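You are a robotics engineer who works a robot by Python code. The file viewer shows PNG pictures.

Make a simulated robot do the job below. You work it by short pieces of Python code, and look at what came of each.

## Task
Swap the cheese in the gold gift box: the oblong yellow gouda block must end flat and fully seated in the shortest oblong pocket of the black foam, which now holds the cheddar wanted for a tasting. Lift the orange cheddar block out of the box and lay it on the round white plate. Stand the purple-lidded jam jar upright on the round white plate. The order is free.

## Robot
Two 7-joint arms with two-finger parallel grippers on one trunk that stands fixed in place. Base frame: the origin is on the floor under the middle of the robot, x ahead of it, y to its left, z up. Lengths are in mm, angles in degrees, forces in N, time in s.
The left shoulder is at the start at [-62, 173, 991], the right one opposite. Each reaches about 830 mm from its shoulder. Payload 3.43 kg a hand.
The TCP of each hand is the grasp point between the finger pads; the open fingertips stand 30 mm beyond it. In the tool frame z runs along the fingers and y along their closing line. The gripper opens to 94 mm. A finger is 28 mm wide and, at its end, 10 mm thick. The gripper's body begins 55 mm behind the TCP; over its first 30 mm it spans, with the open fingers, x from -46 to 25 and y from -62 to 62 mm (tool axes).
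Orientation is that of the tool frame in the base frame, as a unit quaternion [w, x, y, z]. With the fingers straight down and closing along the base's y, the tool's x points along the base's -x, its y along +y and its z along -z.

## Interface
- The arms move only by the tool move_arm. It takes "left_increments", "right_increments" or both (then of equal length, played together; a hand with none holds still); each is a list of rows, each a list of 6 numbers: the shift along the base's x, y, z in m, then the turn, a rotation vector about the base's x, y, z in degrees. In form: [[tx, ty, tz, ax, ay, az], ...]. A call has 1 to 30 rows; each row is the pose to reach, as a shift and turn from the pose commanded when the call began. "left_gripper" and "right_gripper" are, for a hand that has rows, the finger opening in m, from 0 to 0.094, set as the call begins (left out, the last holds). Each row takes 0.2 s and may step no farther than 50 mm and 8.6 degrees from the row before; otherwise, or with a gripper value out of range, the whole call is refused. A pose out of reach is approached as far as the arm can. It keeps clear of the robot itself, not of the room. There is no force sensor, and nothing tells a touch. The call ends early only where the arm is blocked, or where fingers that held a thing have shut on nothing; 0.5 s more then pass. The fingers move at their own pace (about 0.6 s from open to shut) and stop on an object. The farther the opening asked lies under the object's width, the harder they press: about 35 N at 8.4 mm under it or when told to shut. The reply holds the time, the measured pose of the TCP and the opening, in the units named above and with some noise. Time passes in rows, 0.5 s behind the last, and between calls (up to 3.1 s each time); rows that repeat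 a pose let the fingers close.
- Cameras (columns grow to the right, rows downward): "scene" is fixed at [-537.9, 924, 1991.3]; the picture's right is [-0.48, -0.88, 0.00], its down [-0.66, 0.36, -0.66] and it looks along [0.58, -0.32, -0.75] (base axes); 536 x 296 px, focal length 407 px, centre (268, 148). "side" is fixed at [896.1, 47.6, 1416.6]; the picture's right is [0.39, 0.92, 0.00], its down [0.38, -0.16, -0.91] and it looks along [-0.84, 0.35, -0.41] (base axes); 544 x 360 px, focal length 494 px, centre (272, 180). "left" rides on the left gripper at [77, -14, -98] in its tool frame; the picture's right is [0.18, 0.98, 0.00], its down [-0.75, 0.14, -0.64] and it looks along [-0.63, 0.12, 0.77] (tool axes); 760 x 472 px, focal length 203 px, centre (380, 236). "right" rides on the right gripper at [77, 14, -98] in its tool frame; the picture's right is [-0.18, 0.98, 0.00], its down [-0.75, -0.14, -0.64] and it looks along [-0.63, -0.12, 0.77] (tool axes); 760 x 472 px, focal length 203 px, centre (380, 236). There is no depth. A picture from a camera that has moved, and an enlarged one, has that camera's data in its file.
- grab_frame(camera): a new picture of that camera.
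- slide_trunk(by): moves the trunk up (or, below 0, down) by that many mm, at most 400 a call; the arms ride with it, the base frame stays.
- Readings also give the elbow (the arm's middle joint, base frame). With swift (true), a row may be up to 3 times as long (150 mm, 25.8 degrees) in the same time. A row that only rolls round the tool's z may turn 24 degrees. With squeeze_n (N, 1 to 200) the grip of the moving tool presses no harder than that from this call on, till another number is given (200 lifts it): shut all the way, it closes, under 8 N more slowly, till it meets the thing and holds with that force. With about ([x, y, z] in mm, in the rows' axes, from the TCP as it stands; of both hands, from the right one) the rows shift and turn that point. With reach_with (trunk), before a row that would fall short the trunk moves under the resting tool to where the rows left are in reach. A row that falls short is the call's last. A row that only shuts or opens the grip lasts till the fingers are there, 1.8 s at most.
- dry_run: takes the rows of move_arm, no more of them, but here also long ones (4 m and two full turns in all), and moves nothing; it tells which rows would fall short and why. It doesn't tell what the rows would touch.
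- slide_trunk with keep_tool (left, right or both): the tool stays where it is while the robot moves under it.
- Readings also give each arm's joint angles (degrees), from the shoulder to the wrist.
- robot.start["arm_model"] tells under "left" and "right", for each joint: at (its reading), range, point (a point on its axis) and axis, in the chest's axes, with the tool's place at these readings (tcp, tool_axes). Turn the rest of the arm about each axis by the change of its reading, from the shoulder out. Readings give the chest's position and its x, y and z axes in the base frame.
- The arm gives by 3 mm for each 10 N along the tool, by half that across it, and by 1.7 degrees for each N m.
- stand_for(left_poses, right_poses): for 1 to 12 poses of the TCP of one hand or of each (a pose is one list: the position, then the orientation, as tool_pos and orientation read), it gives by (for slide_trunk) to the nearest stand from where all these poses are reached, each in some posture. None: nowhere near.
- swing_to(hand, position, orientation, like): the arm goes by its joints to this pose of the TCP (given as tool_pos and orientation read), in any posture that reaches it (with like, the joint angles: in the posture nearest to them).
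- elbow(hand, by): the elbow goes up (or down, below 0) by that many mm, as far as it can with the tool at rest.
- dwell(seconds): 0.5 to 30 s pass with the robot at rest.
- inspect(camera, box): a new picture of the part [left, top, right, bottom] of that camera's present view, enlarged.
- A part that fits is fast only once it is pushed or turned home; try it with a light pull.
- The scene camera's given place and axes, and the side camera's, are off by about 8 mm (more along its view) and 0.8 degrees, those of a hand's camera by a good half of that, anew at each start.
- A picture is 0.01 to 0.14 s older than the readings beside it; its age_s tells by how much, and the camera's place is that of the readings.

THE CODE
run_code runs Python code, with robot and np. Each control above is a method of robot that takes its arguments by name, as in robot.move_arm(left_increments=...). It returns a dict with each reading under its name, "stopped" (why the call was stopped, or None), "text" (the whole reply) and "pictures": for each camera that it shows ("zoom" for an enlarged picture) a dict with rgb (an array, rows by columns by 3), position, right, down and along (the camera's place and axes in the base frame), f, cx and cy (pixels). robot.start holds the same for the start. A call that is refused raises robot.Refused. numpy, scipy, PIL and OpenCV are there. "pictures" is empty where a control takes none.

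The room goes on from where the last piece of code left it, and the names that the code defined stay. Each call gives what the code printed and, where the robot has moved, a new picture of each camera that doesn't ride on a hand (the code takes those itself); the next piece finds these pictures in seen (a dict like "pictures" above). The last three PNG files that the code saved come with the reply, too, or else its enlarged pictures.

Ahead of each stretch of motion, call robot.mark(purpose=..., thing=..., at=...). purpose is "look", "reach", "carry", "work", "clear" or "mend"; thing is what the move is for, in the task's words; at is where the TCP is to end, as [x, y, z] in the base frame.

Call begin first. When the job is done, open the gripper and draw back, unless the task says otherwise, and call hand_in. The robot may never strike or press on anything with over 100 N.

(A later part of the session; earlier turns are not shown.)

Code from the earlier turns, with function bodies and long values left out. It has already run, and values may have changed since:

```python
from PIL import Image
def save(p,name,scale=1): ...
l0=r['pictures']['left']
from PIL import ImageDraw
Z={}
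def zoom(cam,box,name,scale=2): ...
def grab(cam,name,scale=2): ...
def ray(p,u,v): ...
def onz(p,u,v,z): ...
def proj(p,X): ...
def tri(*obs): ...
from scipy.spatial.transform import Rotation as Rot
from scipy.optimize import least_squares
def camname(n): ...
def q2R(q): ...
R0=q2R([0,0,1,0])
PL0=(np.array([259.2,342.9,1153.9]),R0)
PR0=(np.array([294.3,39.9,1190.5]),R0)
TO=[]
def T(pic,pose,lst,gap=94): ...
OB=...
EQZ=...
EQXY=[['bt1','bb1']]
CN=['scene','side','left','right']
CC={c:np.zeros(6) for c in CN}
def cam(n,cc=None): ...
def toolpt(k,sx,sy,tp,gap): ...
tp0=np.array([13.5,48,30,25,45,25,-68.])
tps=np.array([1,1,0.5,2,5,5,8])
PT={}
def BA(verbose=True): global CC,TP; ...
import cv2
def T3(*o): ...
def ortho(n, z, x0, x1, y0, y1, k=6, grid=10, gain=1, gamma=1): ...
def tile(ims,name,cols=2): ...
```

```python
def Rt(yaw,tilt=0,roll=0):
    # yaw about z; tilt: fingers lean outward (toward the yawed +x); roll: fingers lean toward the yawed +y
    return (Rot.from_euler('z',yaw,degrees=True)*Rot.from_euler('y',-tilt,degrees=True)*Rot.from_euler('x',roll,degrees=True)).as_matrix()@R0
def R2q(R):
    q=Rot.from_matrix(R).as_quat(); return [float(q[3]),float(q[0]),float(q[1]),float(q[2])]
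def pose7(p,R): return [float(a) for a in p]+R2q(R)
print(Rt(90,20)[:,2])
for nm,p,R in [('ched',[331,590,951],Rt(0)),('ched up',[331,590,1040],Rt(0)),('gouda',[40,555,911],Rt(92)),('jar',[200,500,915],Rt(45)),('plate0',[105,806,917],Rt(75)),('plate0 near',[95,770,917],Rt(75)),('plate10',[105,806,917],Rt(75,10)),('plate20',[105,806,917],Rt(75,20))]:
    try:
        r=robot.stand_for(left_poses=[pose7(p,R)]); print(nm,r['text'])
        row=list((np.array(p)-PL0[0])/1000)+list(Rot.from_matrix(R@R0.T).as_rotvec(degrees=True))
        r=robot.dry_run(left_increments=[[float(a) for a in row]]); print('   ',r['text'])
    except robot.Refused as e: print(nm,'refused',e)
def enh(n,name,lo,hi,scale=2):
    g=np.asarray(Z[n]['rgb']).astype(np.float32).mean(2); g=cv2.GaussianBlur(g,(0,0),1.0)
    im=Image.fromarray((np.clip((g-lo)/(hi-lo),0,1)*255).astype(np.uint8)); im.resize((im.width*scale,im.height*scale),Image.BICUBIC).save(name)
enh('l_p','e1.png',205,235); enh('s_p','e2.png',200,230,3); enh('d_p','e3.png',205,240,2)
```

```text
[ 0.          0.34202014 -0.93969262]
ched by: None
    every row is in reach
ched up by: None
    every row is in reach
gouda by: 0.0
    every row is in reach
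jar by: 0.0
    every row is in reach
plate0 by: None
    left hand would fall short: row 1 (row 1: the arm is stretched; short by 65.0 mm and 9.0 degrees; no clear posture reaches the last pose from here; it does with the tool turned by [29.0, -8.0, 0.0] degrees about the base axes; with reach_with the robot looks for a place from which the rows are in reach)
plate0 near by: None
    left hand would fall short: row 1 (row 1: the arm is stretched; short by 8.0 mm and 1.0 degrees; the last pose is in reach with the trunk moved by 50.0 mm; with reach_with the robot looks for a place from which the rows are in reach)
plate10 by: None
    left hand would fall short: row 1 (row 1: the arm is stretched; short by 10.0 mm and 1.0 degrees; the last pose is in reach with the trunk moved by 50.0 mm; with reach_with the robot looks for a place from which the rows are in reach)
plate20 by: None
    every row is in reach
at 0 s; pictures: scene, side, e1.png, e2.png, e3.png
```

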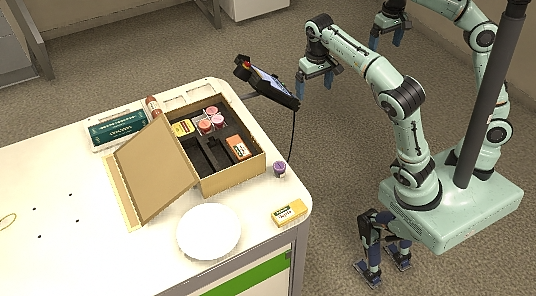

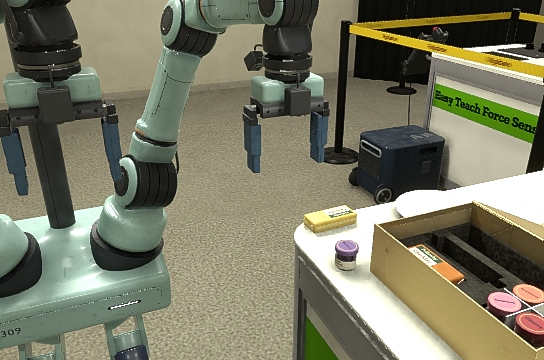

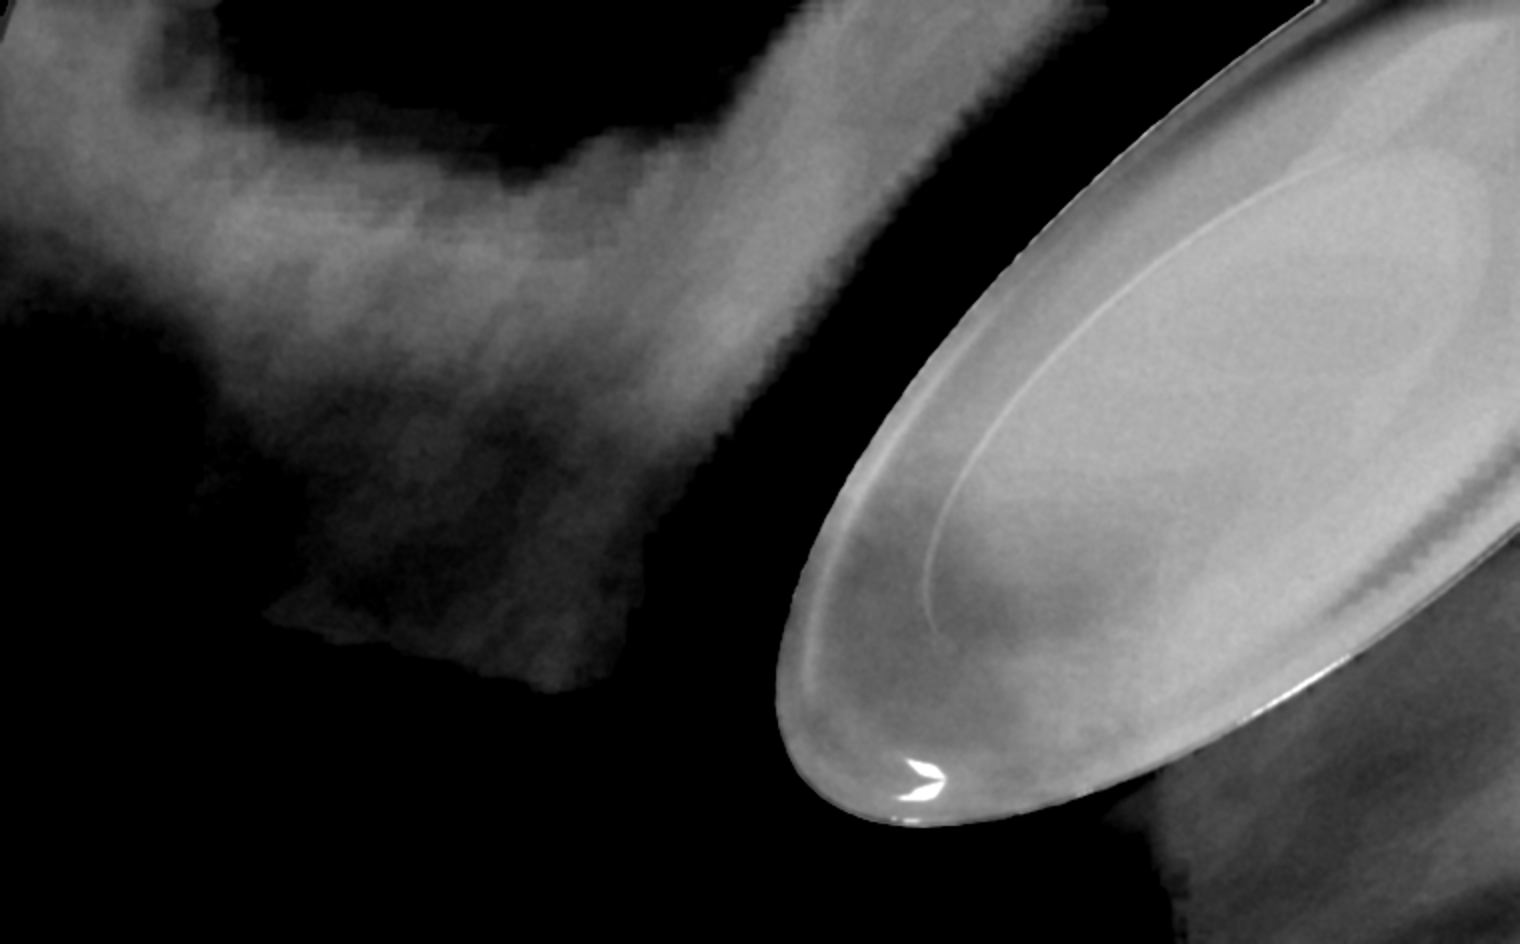

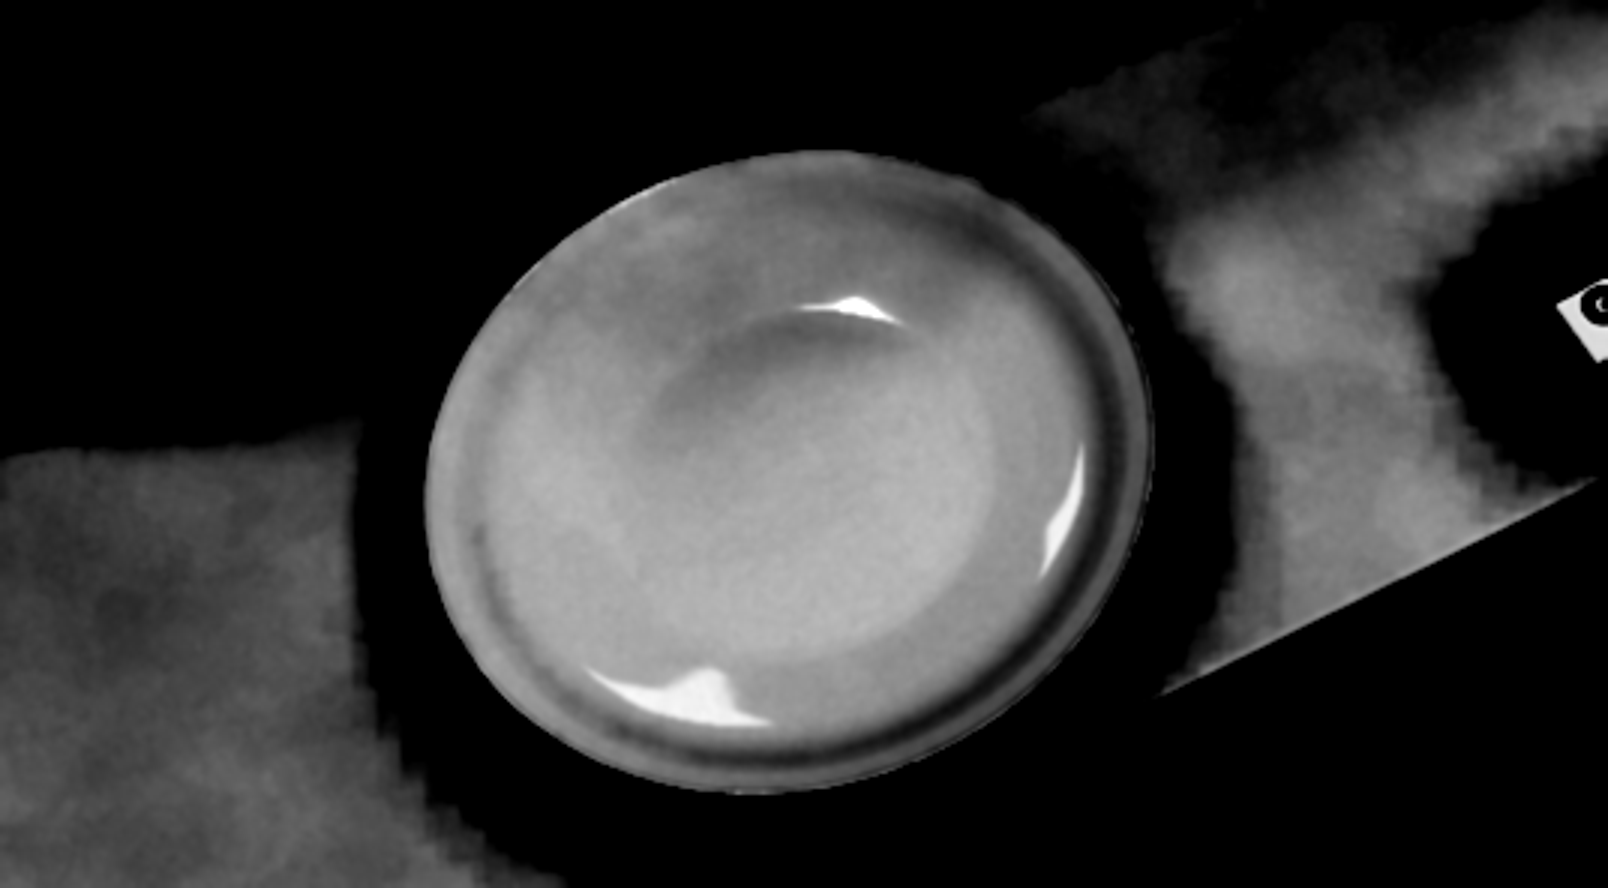

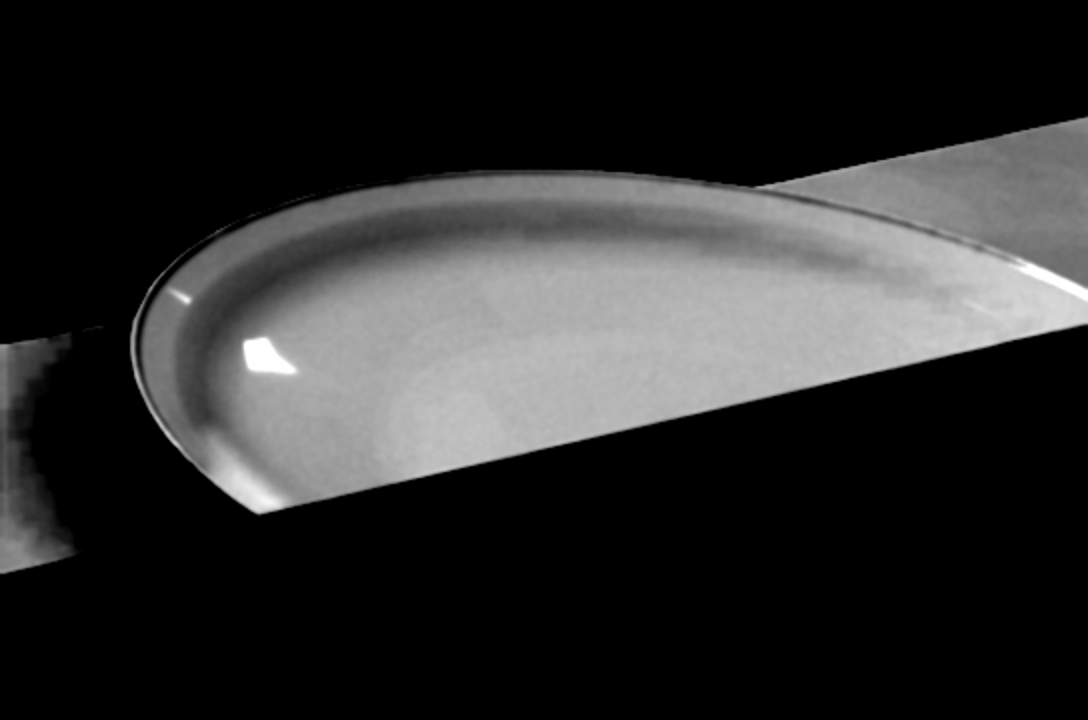

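```python
def fitcirc(obs,x0):
    cs={n:cam(n) for n,_,_ in obs}
    def res(x): return [np.linalg.norm(onz(cs[n],u,v,x[2])[:2]-x[:2])-x[3] for n,u,v in obs]
    s=least_squares(res,x0); return s.x.round(1),s.fun.round(1)
inner=[('l_p',*a) for a in [(926,590),(945,505),(1000,415),(1100,310),(1200,230),(1320,165),(1415,150),(1490,240),(1440,365),(936,632)]]+[('s_p',*a) for a in [(810,310),(900,324),(995,450),(945,590),(790,662),(690,355),(640,420)]]
print(fitcirc(inner,[105,806,866,53]))
rim=[('l_p',*a) for a in [(776,700),(920,827),(1315,0),(1000,275),(1500,540),(1250,720)]]+[('s_p',*a) for a in [(820,146),(1159,440),(760,798),(421,510),(600,210),(1000,718)]]+[('d_p',u*1.5,v*1.5) for u,v in [(130,345),(520,168),(900,210),(200,465)]]
print(fitcirc(rim,[105,806,880,100]))
# specular spots tell the slopes
for n,u,v in [('s_p',855,303),('s_p',705,690),('s_p',1060,520),('l_p',935,778),('d_p',265*1.5,358*1.5)]:
    P=onz(cam(n),u,v,872); print(n,P.round(0),np.linalg.norm(P[:2]-[105,806]).round(0))
AM=robot.start['arm_model']['left']
def fk(q,chest):
    R=np.eye(3);t=np.zeros(3);pts=[]
    for i in range(7):
        a=np.array(AM['axis'][i]);p=np.array(AM['point'][i]);pts.append(R@p+t)
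        Ri=Rot.from_rotvec(a/np.linalg.norm(a)*np.radians(q[i]-AM['at'][i])).as_matrix()
        t=t+R@(p-Ri@p);R=R@Ri
    cp,cA=chest
    return cp+cA@(R@np.array(AM['tcp'])+t), cA@R@np.array(AM['tool_axes']).T,[cp+cA@p for p in pts]
CH0=(np.array(robot.start['chest position']),np.array(robot.start['chest axes']).T)
p,R,pts_=fk(AM['at'],CH0);print(p,R.round(2),np.round(pts_))
for e in (2,10,15,20,25,30,40,50,60):
    q=list(AM['at']);q[3]=e;_,_,P=fk(q,CH0);print(e,np.linalg.norm(P[5]-P[1]).round(1))
SH=pts_[1]
def dist(p,R,sh=None): return np.linalg.norm(np.array(p)-205*R[:,2]-(SH if sh is None else sh))
def dry1(p,R,cur=PL0):
    row=list((np.array(p)-cur[0])/1000)+list(Rot.from_matrix(R@cur[1].T).as_rotvec(degrees=True))
    return robot.dry_run(left_increments=[[float(a) for a in row]])['text']
for p,R in [([331,590,951],Rt(0)),([331,590,1040],Rt(0)),([95,770,917],Rt(75)),([105,806,917],Rt(75,10)),([105,806,917],Rt(75,13)),([105,806,917],Rt(75,16)),([105,806,917],Rt(75,20))]:
    print(p,dist(p,R).round(1),dry1(p,R))
```

```text
(array([104.1, 804.4, 867.7,  53.5]), array([ 0.5,  0.5,  0.2, -0.8, -0.3,  0.1, -0.7, -0.1,  1.8,  1.5,  0.3,
        0.4, -0.7, -0.2,  0.9, -0.5, -2.9]))
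(array([104.4, 805.3, 881.8,  99.3]), array([ 0. ,  0.1,  0.3,  0.1, -3.3, -0.5,  0.1,  0.2,  0.3,  0.8,  0.8,
       -0.1,  0. , -1. ,  3. , -1. ]))
s_p [146. 770. 872.] 55.0
s_p [ 57. 852. 872.] 67.0
s_p [ 56. 749. 872.] 75.0
l_p [190. 824. 872.] 87.0
d_p [ 45. 757. 872.] 77.0
[ 259.05205  342.3     1153.38481] [[-1. -0.  0.]
 [-0.  1.  0.]
 [-0.  0. -1.]] [[ -85.  119.  844.]
 [ -62.  173.  991.]
 [ -62.  203. 1083.]
 [ -27.  277. 1296.]
 [  61.  305. 1339.]
 [ 259.  342. 1358.]
 [ 259.  342. 1288.]]
2 621.2
10 623.8
15 624.0
20 622.9
25 620.7
30 617.3
40 607.0
50 592.0
60 572.6
[331, 590, 951] 596.5 every row is in reach
[331, 590, 1040] 627.0 every row is in reach
[95, 770, 917] 631.2 left hand would fall short: row 1 (row 1: the arm is stretched; short by 8.0 mm and 1.0 degrees; the last pose is in reach with the trunk moved by 50.0 mm; with reach_with the robot looks for a place from which the rows are in reach)
[105, 806, 917] 632.2 left hand would fall short: row 1 (row 1: the arm is stretched; short by 10.0 mm and 1.0 degrees; the last pose is in reach with the trunk moved by 50.0 mm; with reach_with the robot looks for a place from which the rows are in reach)
[105, 806, 917] 621.5 every row is in reach
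[105, 806, 917] 610.8 every row is in reach
[105, 806, 917] 596.6 every row is in reach
at 0 s; pictures: scene, side
```

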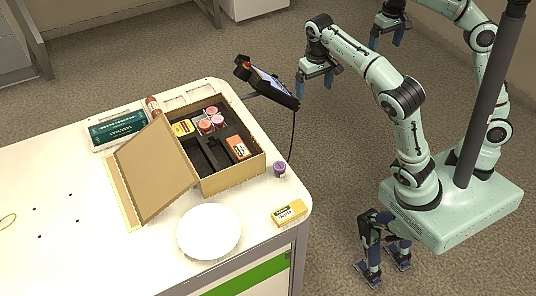

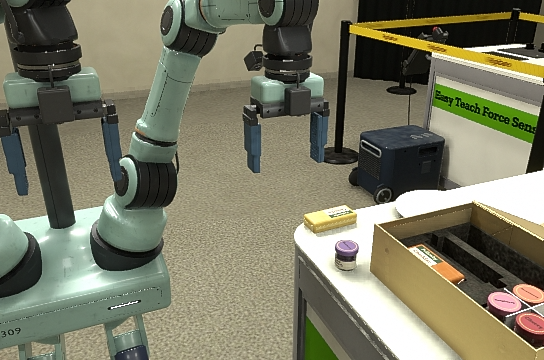

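```python
from scipy.interpolate import PchipInterpolator
cur=np.array([259.2,342.9,1153.9,0,0,0.])   # commanded x,y,z,yaw,tilt,roll
last=robot.start
def plan(wps,v=40,w=7.0,acc=14,vend=4,start=None):
    W=np.array([cur if start is None else start]+[list(a)+[0]*(6-len(a)) for a in wps],float)
    def ln(D): return np.maximum(np.linalg.norm(D[:,:3],axis=1),np.linalg.norm(D[:,3:],axis=1)*v/w)
    s=np.r_[0,np.cumsum(ln(np.diff(W,axis=0)))]
    F=PchipInterpolator(s,W)(np.linspace(0,s[-1],2000))
    S=np.r_[0,np.cumsum(ln(np.diff(F,axis=0)))]
    vel=np.minimum(v,np.minimum(np.sqrt(4+2*acc*S),np.sqrt(vend**2/4+2*acc*0.55*(S[-1]-S))))
    t=np.r_[0,np.cumsum(np.diff(S)/((vel[1:]+vel[:-1])/2))]
    n=int(np.ceil(t[-1])); tt=np.arange(1,n+1)/n*t[-1]
    return np.stack([np.interp(tt,t,F[:,i]) for i in range(6)],1)
def rows(P,start=None):
    c=cur if start is None else start; Rc=Rt(*c[3:])
    return [[float(a) for a in list((p[:3]-c[:3])/1000)+list(Rot.from_matrix(Rt(*p[3:])@Rc.T).as_rotvec(degrees=True))] for p in P]
def show(r):
    Rm=q2R(r['left_orientation'])
    print('t',r['t'],'stopped',r['stopped'],'pos',r['left_tool_pos'],'cmd',cur.round(1),'rot err',Rot.from_matrix(Rm@Rt(*cur[3:]).T).as_rotvec(degrees=True).round(2),'gap',r['left_finger_gap'],'q',r['left_joint angles'],'chest',r['chest position'])
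def go(P,grip=None,check=True,**kw):
    global cur,last
    rw=rows(P)
    if check:
        t=robot.dry_run(left_increments=rw)['text']
        if 'every row is in reach' not in t: raise RuntimeError(t)
    if grip is not None: kw['left_gripper']=grip/1000
    r=robot.move_arm(left_increments=rw,**kw); last=r; cur=np.array(P[-1],float); show(r)
    if r['stopped']: print(r['text']); raise RuntimeError('stopped')
    return r
P=plan([[305,535,1075,0.3,9],[326,590.4,1005,0.35,12]]); print(P.round(0))
robot.mark(purpose='reach',thing='orange cheddar block',at=[326,590.4,953.6])
r=go(P,grip=59); print(r['text'])
PL1=(np.array(r['left_tool_pos']),q2R(r['left_orientation']))
grab('left','l1'); zoom('left',[290,120,470,290],'l1z'); zoom('scene',[205,105,275,170],'s1',3)
```

```text
[[ 261.  351. 1153.    0.    0.    0.]
 [ 265.  371. 1150.    0.    1.    0.]
 [ 271.  402. 1143.    0.    3.    0.]
 [ 279.  437. 1131.    0.    4.    0.]
 [ 287.  471. 1116.    0.    6.    0.]
 [ 295.  503. 1097.    0.    7.    0.]
 [ 304.  533. 1077.    0.    9.    0.]
 [ 312.  556. 1055.    0.   10.    0.]
 [ 318.  571. 1035.    0.   11.    0.]
 [ 322.  582. 1020.    0.   11.    0.]
 [ 325.  588. 1009.    0.   12.    0.]
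 [ 326.  590. 1005.    0.   12.    0.]]
t 2.9 stopped None pos [325.3, 588.8, 1005.3] cmd [ 326.   590.4 1005.     0.4   12.     0. ] rot err [ 0.11 -0.06 -0.34] gap 58.7 q [37.1, 21.2, -11.6, 55.4, 6.5, 75.1, -50.4] chest [-91.8, -0.4, 995.2]
t: 2.9
left_tool_pos: [325.3, 588.8, 1005.3]
left_orientation: [0.105, 0.0, 0.994, 0.001]
left_finger_gap: 58.7
left_joint angles: [37.1, 21.2, -11.6, 55.4, 6.5, 75.1, -50.4]
left_elbow: [86.1, 361.0, 1209.8]
right_tool_pos: [294.3, 39.9, 1190.5]
right_orientation: [0.0, 0.0, 1.0, 0.0]
right_finger_gap: 94.4
right_joint angles: [-51.8, 25.5, -1.8, 56.2, -19.7, 107.2, 44.2]
right_elbow: [92.2, -141.3, 1274.1]
left joints allow a turn about the tool's z of: [130.0, -230.0]
trunk travel left (down, up): [-268.0, 67.0]
chest position: [-91.8, -0.4, 995.2]
chest axes: [[0.9884, 0.0, -0.1521], [0.0, 1.0, 0.0], [0.1521, 0.0, 0.9884]]
l1z 2.78 times; it has an f, cx and cy of its own (472, 760, 3)
s1 4.55 times; it has an f, cx and cy of its own (296, 536, 3)
at 3 s; pictures: scene, side, l1.png, l1z.png, s1.png
```

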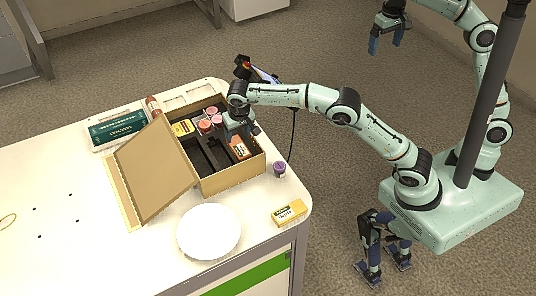

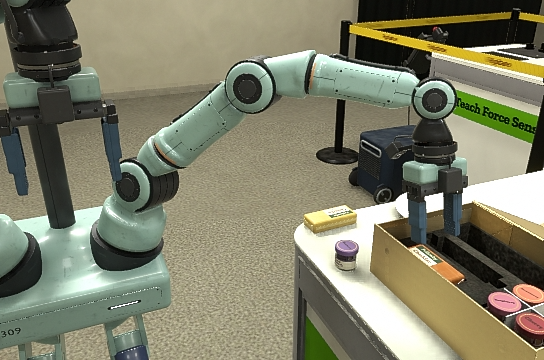

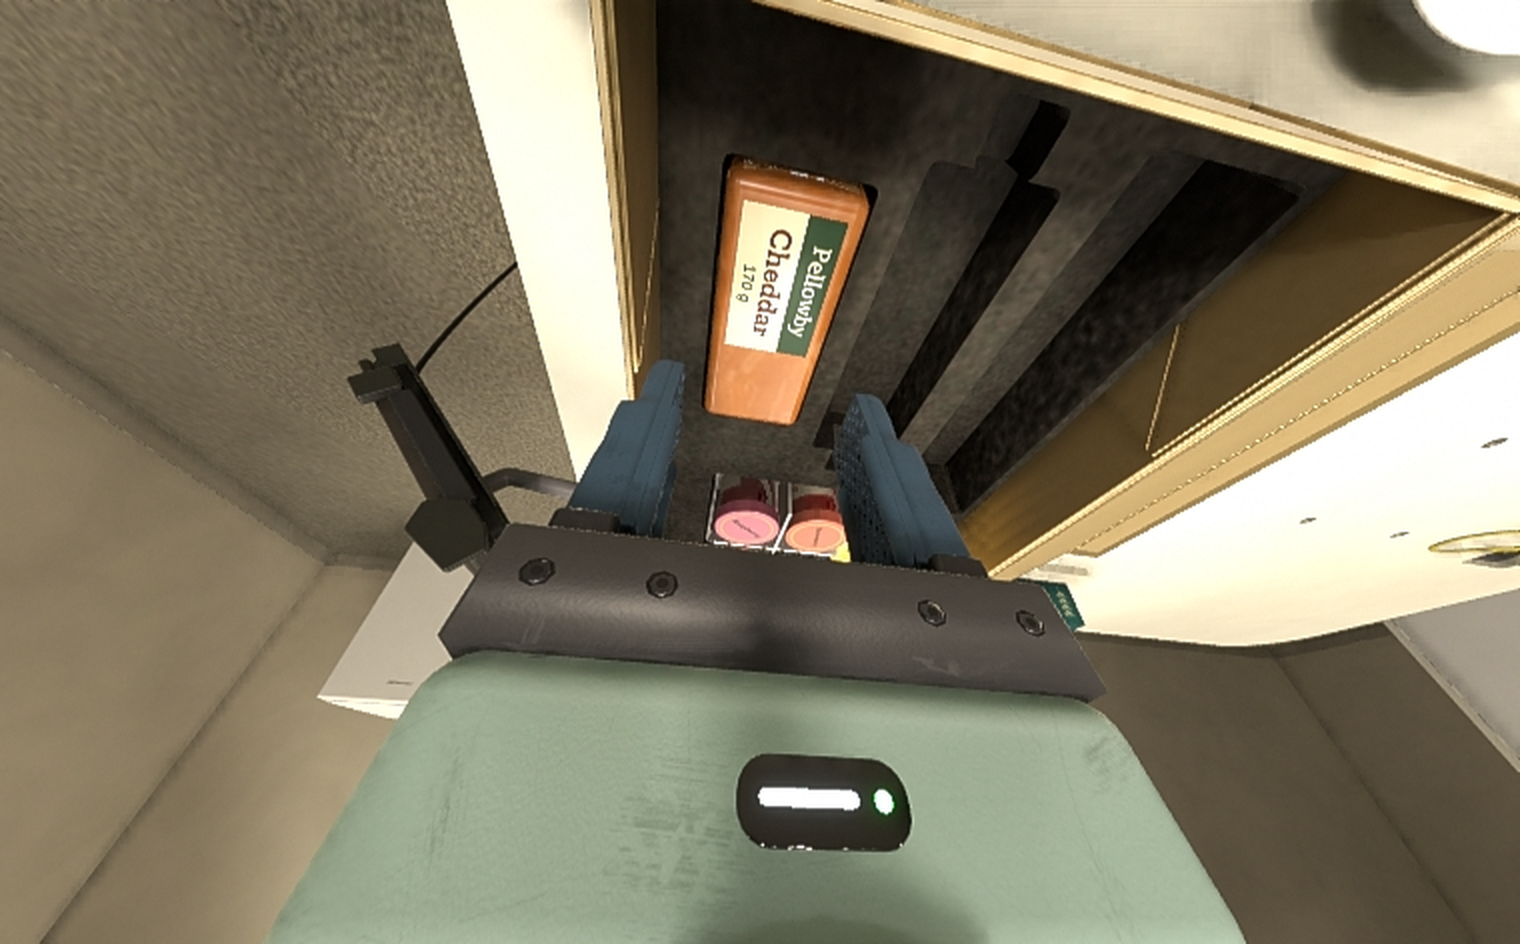

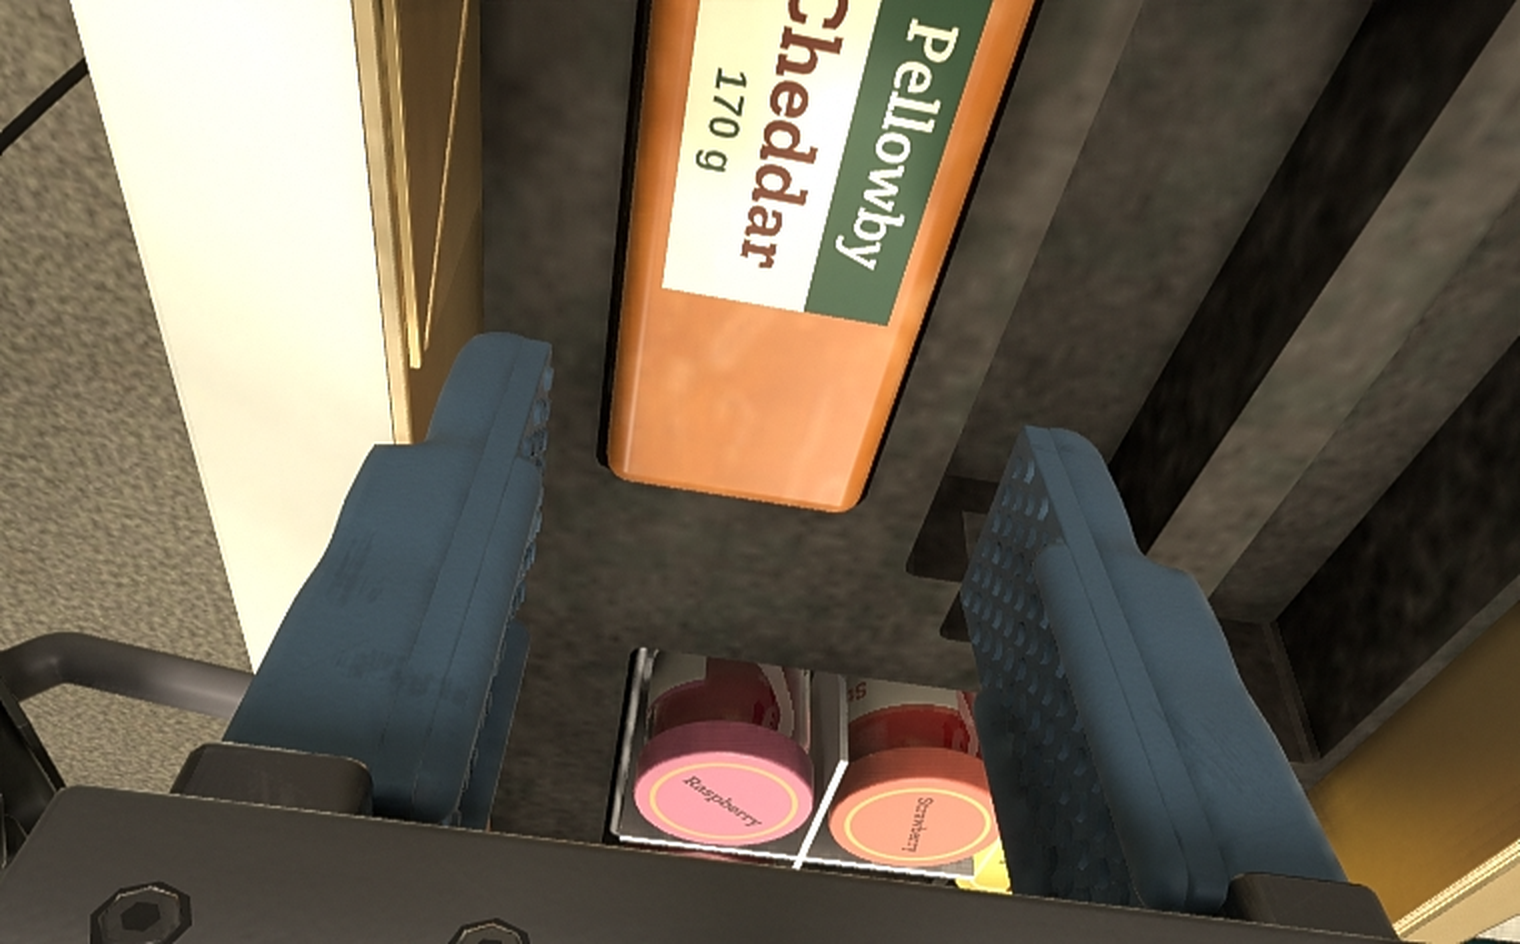

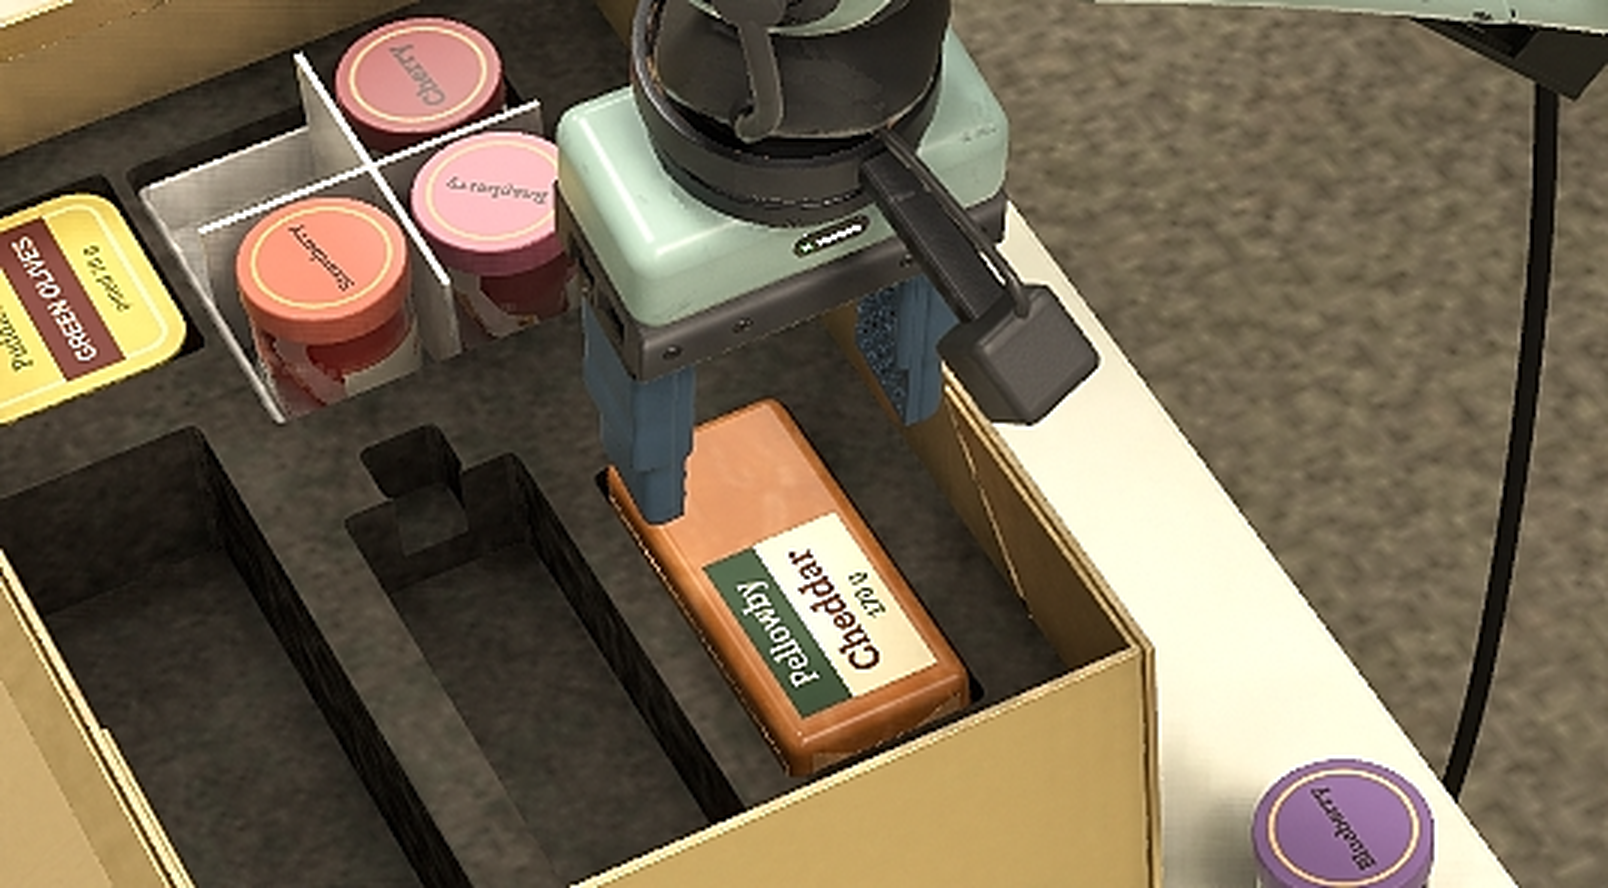

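```python
zoom('left',[330,65,460,220],'l1y'); zoom('side',[390,165,500,285],'d1',3)
# tool pose out of a hand picture's own data
A0=np.array([l0['right'],l0['down'],l0['along']]).T
Rc_t=R0.T@A0; pc_t=R0.T@(np.array(l0['position'])-PL0[0])
def toolof(n):
    p=Z[n];A=np.array([p['right'],p['down'],p['along']]).T;R=A@Rc_t.T;return np.array(p['position'])-R@pc_t,R
for n in('l0','l_box','l_j','l1','l1z','l1y'):
    p,R=toolof(n);print(n,p.round(1),Rot.from_matrix(R@R0.T).as_rotvec(degrees=True).round(2))
print(fk(last['left_joint angles'],CH0)[0])
for k in ['ch_gP','ch_gy','ch_mP','ch_my','ch_wC','ch_wr']: print(k,proj(cam('l1y'),PT[k]).round(0))
tile([ortho('l1y',929,260,410,535,640,6,gamma=.7),ortho('l1y',921,260,410,535,640,6,gamma=.6)],'o1.png')
```

```text
l1y 3.05 times; it has an f, cx and cy of its own (472, 760, 3)
d1 3.00 times; it has an f, cx and cy of its own (360, 544, 3)
l0 [ 259.2  342.9 1153.9] [-0.  0. -0.]
l_box [ 259.2  342.9 1153.9] [-0.  0. -0.]
l_j [ 259.2  342.9 1153.9] [-0.  0. -0.]
l1 [ 325.8  587.4 1007.5] [  0.05 -11.9    0.08]
l1z [ 325.8  587.4 1007.5] [  0.05 -11.9    0.08]
l1y [ 325.8  587.4 1007.5] [  0.05 -11.9    0.08]
[ 325.80781474  589.30616725 1007.07378309]
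ch_gP [955. 295.]
ch_gy [821. 697.]
ch_mP [838. 267.]
ch_my [730. 681.]
ch_wC [638. 221.]
ch_wr [577. 656.]
at 3 s; pictures: l1y.png, d1.png, o1.png
```

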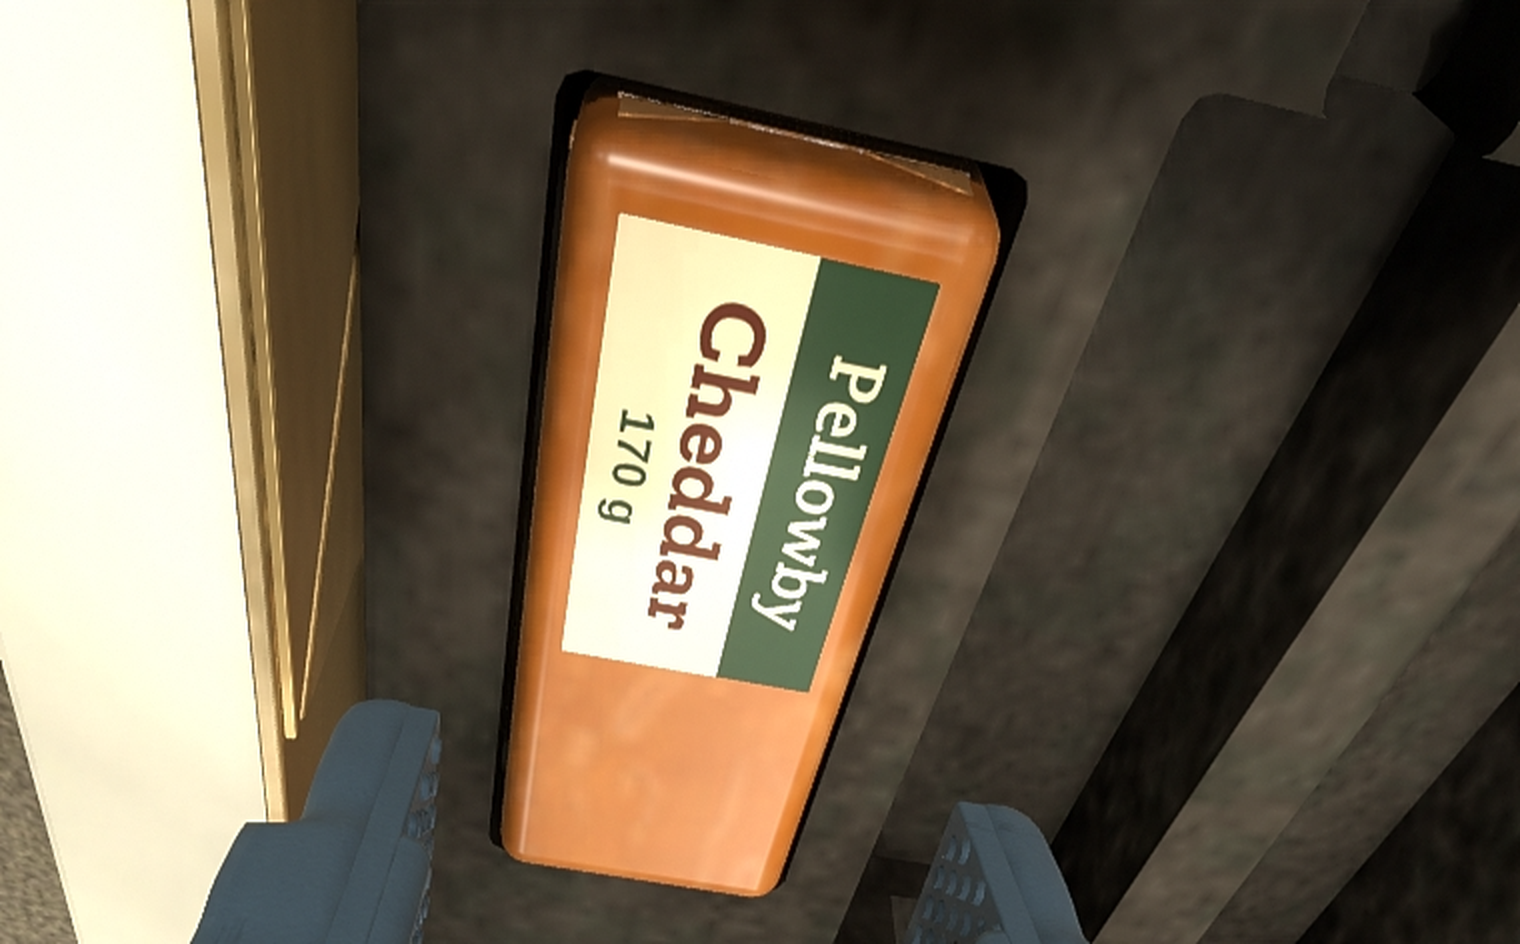

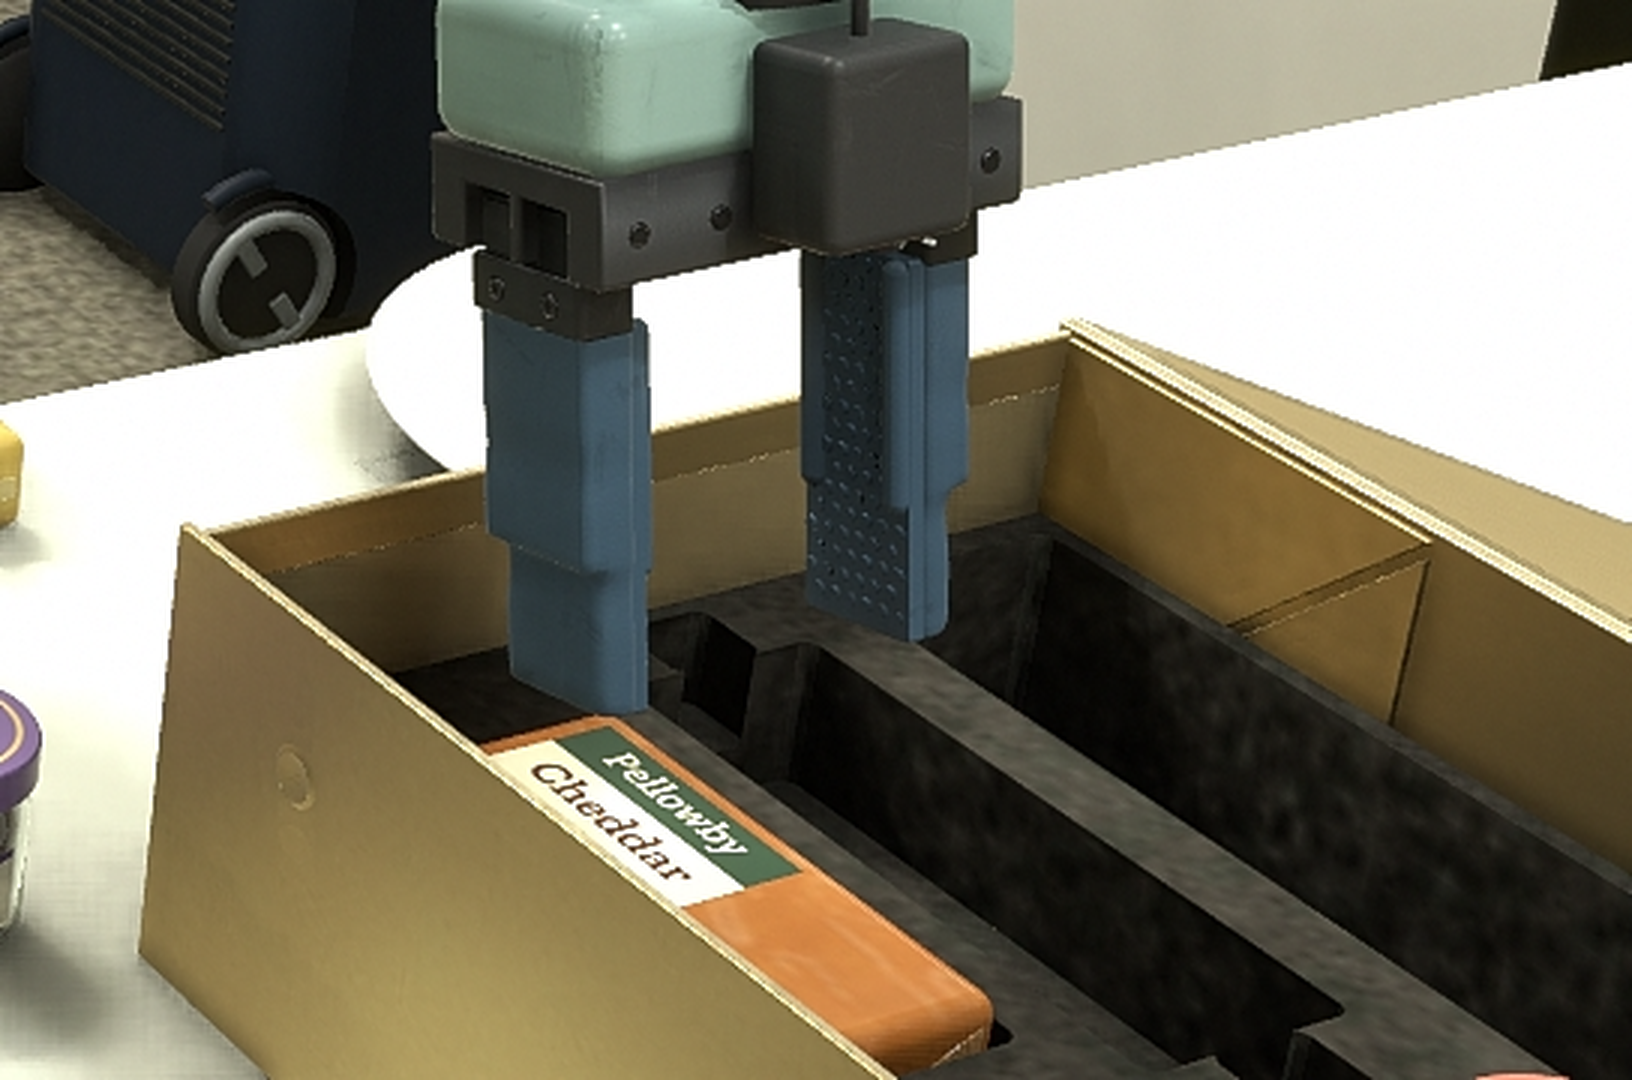

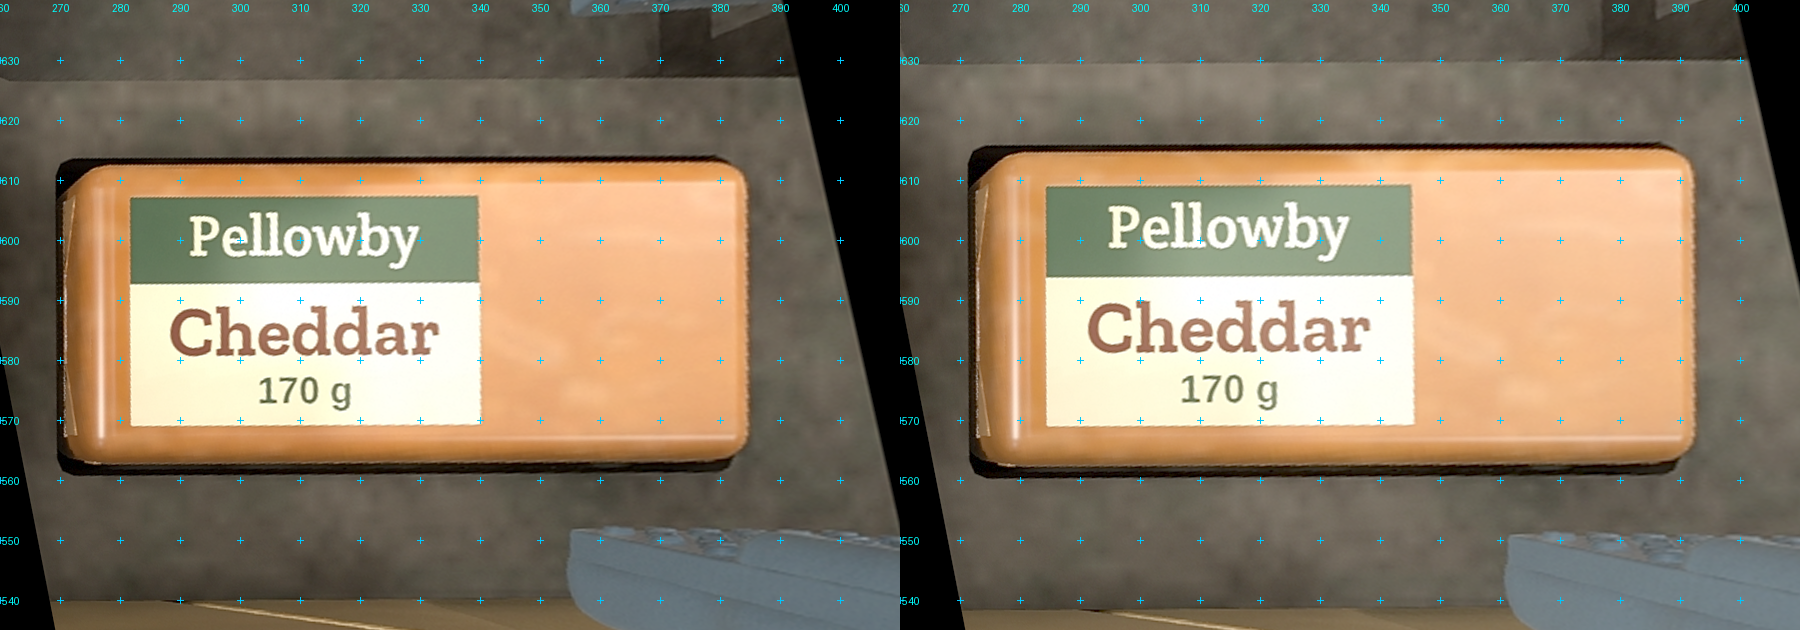

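```python
# stops: nominal pose + fitted correction; hand pictures belong to a stop
ST={'L0':PL0,'R0':PR0,'L1':(np.array([325.7,588.8,1006.3]),Rt(0.2,12))}
SC={k:np.zeros(6) for k in ST}
PS={n:'L0' for n in('l0','l_box','l_j','l_f','l_p')}; PS.update({n:'L1' for n in('l1','l1z','l1y')})
TO=[(n,'L0' if p is PL0 else 'R0',*a) for n,p,*a in TO]
def stp(k,sc=None):
    c=(sc or SC)[k]; return ST[k][0]+c[:3],Rot.from_rotvec(np.radians(c[3:])).as_matrix()@ST[k][1]
def cam(n,cc=None,sc=None,pose=None):
    p=Z[n]; c=(cc or CC)[camname(n)]
    if n in PS or pose is not None:
        t,R=pose if pose is not None else stp(PS[n],sc); A=R@Rc_t; o=t+R@pc_t
    else: A=np.array([p['right'],p['down'],p['along']]).T; o=np.array(p['position'])
    A2=A@Rot.from_rotvec(np.radians(c[3:])).as_matrix()
    return dict(position=o+A@c[:3],right=A2[:,0],down=A2[:,1],along=A2[:,2],f=p['f'],cx=p['cx'],cy=p['cy'],S=p['S'])
def BA(verbose=True):
    global CC,TP,SC
    names=list(OB); sk=list(ST); n0=31+6*len(sk)
    for k in sk: SC.setdefault(k,np.zeros(6))
    X0=np.array([tri(*[(cam(n),u,v) for n,u,v in OB[k]])[0] for k in names])
    x0=np.concatenate([CC[c] for c in CN]+[TP]+[SC[k] for k in sk]+[X0.ravel()])
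    def res(x,lab=False):
        cc={c:x[6*i:6*i+6] for i,c in enumerate(CN)}; tp=x[24:31]; sc={k:x[31+6*i:37+6*i] for i,k in enumerate(sk)}; X=dict(zip(names,x[n0:].reshape(-1,3)))
        cs={}; ps={k:stp(k,sc) for k in sk}
        def C(n):
            if n not in cs: cs[n]=cam(n,cc,sc)
            return cs[n]
        r=[];labs=[]
        def add(n,P,u,v,l,smm=0.25):
            c=C(n); dist=abs((P-c['position'])@c['along']); k=c['f']*c['S']/dist
            sig=np.hypot(2.0,smm*k); e=(proj(c,P)-[u,v]); r.extend(e/sig)
            if lab: labs.append((l,n,(e/k).round(1),round(float(np.linalg.norm(e/sig)),1)))
        for n,s_,k,sx,sy,u,v,gap in TO: add(n,ps[s_][0]+ps[s_][1]@toolpt(k,sx,sy,tp,gap),u,v,(k,sx,sy),0.4)
        for k in names:
            for n,u,v in OB[k]: add(n,X[k],u,v,k)
        for g in EQZ:
            zs=np.array([X[k][2] for k in g if k in X]); r.extend((zs-zs.mean())/0.3)
        for a,b in EQXY: r.extend((X[a]-X[b])[:2]/0.7)
        for c in CN:
            s=1 if c in('scene','side') else 0.55
            r.extend(cc[c]/(s*np.array([6,6,10,.6,.6,.6])))
        for k in sk: r.extend(sc[k]/np.array([1,1,1,.2,.2,.2]))
        r.extend((tp-tp0)/tps)
        return labs if lab else np.array(r)
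    s=least_squares(res,x0,loss='soft_l1',f_scale=1.5,max_nfev=15)
    x=s.x; CC={c:x[6*i:6*i+6] for i,c in enumerate(CN)}; TP=x[24:31]; SC={k:x[31+6*i:37+6*i] for i,k in enumerate(sk)}
    for i,k in enumerate(names): PT[k]=x[n0+3*i:n0+3+3*i]
    if verbose:
        for c in CN: print(c,CC[c].round(2))
        print('tool',TP.round(1))
        for i,k in enumerate(names): print(k,PT[k].round(1))
    for k in sk: print(k,stp(k)[0].round(1),SC[k].round(2))
    print('cost',s.cost,[l for l in res(x,True) if l[3]>2])
T('d1','L1',[('t',-1,-1,648,709),('t',-1,1,908,642),('t',1,1,806,601),('a',-1,-1,639,234),('b',-1,-1,720,216),('a',-1,1,990,159)],58.8)
T('s1','L1',[('t',1,1,684,516),('t',1,-1,905,427),('a',1,1,671,350),('b',1,1,741,324),('b',1,-1,908,261)],58.8)
T('l1z','L1',[('t',1,-1,552,342),('t',1,1,1027,425),('t',-1,1,960,592),('a',1,-1,141,915)],58.8)
for k,uv in dict(ch_gP=(940,283),ch_gy=(808,692),ch_mP=(821,257),ch_my=(716,677),ch_wC=(620,213),ch_wr=(562,651)).items(): OB[k].append(('l1y',*uv))
OB['cross'].append(('l1z',803,856)); OB['rasp'].append(('l1z',723,801))
OB['mp_n']=[('l_box',812,272),('d_box',716,495),('l1y',1195,86)]
OB['mp_f']=[('s_box',638,341),('l_box',492,714),('d_box',1418,1012),('l1z',903,574)]
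OB['mp_notch']=[('l_box',866,281),('d_box',789,477),('l1y',1326,119)]
BA()
```

```text
scene [-2.03 10.26 -7.93 -0.28 -0.71  0.42]
side [ 3.66  3.61  7.19 -0.02 -0.04  0.09]
left [-2.77  0.89 -3.41  0.05  0.24  0.11]
right [2.21 2.9  5.41 0.27 0.24 0.2 ]
tool [ 13.7  47.9  30.   24.2  39.4  21.6 -63.9]
ch_gP [281.7 608.2 928.2]
ch_gy [339.3 608.5 928.4]
ch_mP [281.7 593.8 928.3]
ch_my [339.5 594.2 928.4]
ch_wC [281.8 570.4 928.3]
ch_wr [339.9 570.8 928.4]
bt1 [231.  535.1 965. ]
bb1 [230.8 535.2 860.1]
bb2 [229.1 768.8 860. ]
bt4 [583.8 538.1 965. ]
jar [199.5 499.5 908.3]
g_gP [ 56.3 602.9 887.6]
g_gy [ 58.9 545.5 887.5]
g_mP [ 42.4 602.7 887.5]
g_my [ 44.7 544.9 887.6]
g_wG [ 18.8 602.2 887.5]
g_wa [ 21.2 544.2 887.7]
cross [501.3 629.7 942.2]
cherry [526.4 604.5 943.3]
rasp [474.8 603.6 943.2]
mag1 [276.4 534.9 931.3]
mag2 [539.  537.1 931.1]
mp_n [260.4 630.4 920.2]
mp_f [407.5 632.1 919.9]
mp_notch [260.1 645.7 920.1]
L0 [ 258.8  342.5 1153.5] [-0.36 -0.42 -0.4  -0.01  0.04  0.01]
R0 [ 294.6   39.9 1190.7] [ 0.26  0.04  0.21 -0.01 -0.03 -0.11]
L1 [ 325.6  588.8 1006.6] [-0.08  0.    0.34  0.05  0.04 -0.07]
cost 23.614299524882675 []
at 3 s; pictures: none, as the robot has not moved
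```

```python
P=plan([[325.8,590.7,951.6,0.35,12]],v=22,acc=10,vend=2); print(P[:,2].round(1))
r=go(P)
zoom('left',[300,80,480,260],'l2'); zoom('scene',[205,105,275,170],'s2',3); zoom('side',[400,215,490,290],'d2',3)
print(toolof('l2')[0],fk(r['left_joint angles'],CH0)[0])
for k in ['ch_gP','ch_gy','ch_mP','ch_my','ch_wC','ch_wr']: print(k,proj(cam('l2',pose=(cur[:3],Rt(*cur[3:]))),PT[k]).round(0))
```

```text
[999.7 987.  972.2 961.3 954.5 951.6]
t 4.5 stopped None pos [324.2, 591.2, 952.5] cmd [325.8 590.7 951.6   0.4  12.    0. ] rot err [ 0.1  -0.17 -0.22] gap 59.1 q [38.1, 22.4, -11.3, 63.5, 7.4, 65.8, -52.3] chest [-91.9, -0.6, 995.2]
l2 2.62 times; it has an f, cx and cy of its own (472, 760, 3)
s2 4.55 times; it has an f, cx and cy of its own (296, 536, 3)
d2 4.80 times; it has an f, cx and cy of its own (360, 544, 3)
[325.40937343 591.32533882 953.97921315] [325.24843822 591.0004063  953.05055331]
ch_gP [981. 377.]
ch_gy [829. 745.]
ch_mP [847. 349.]
ch_my [732. 731.]
ch_wC [617. 303.]
ch_wr [569. 707.]
at 4 s; pictures: scene, side, l2.png, s2.png, d2.png
```

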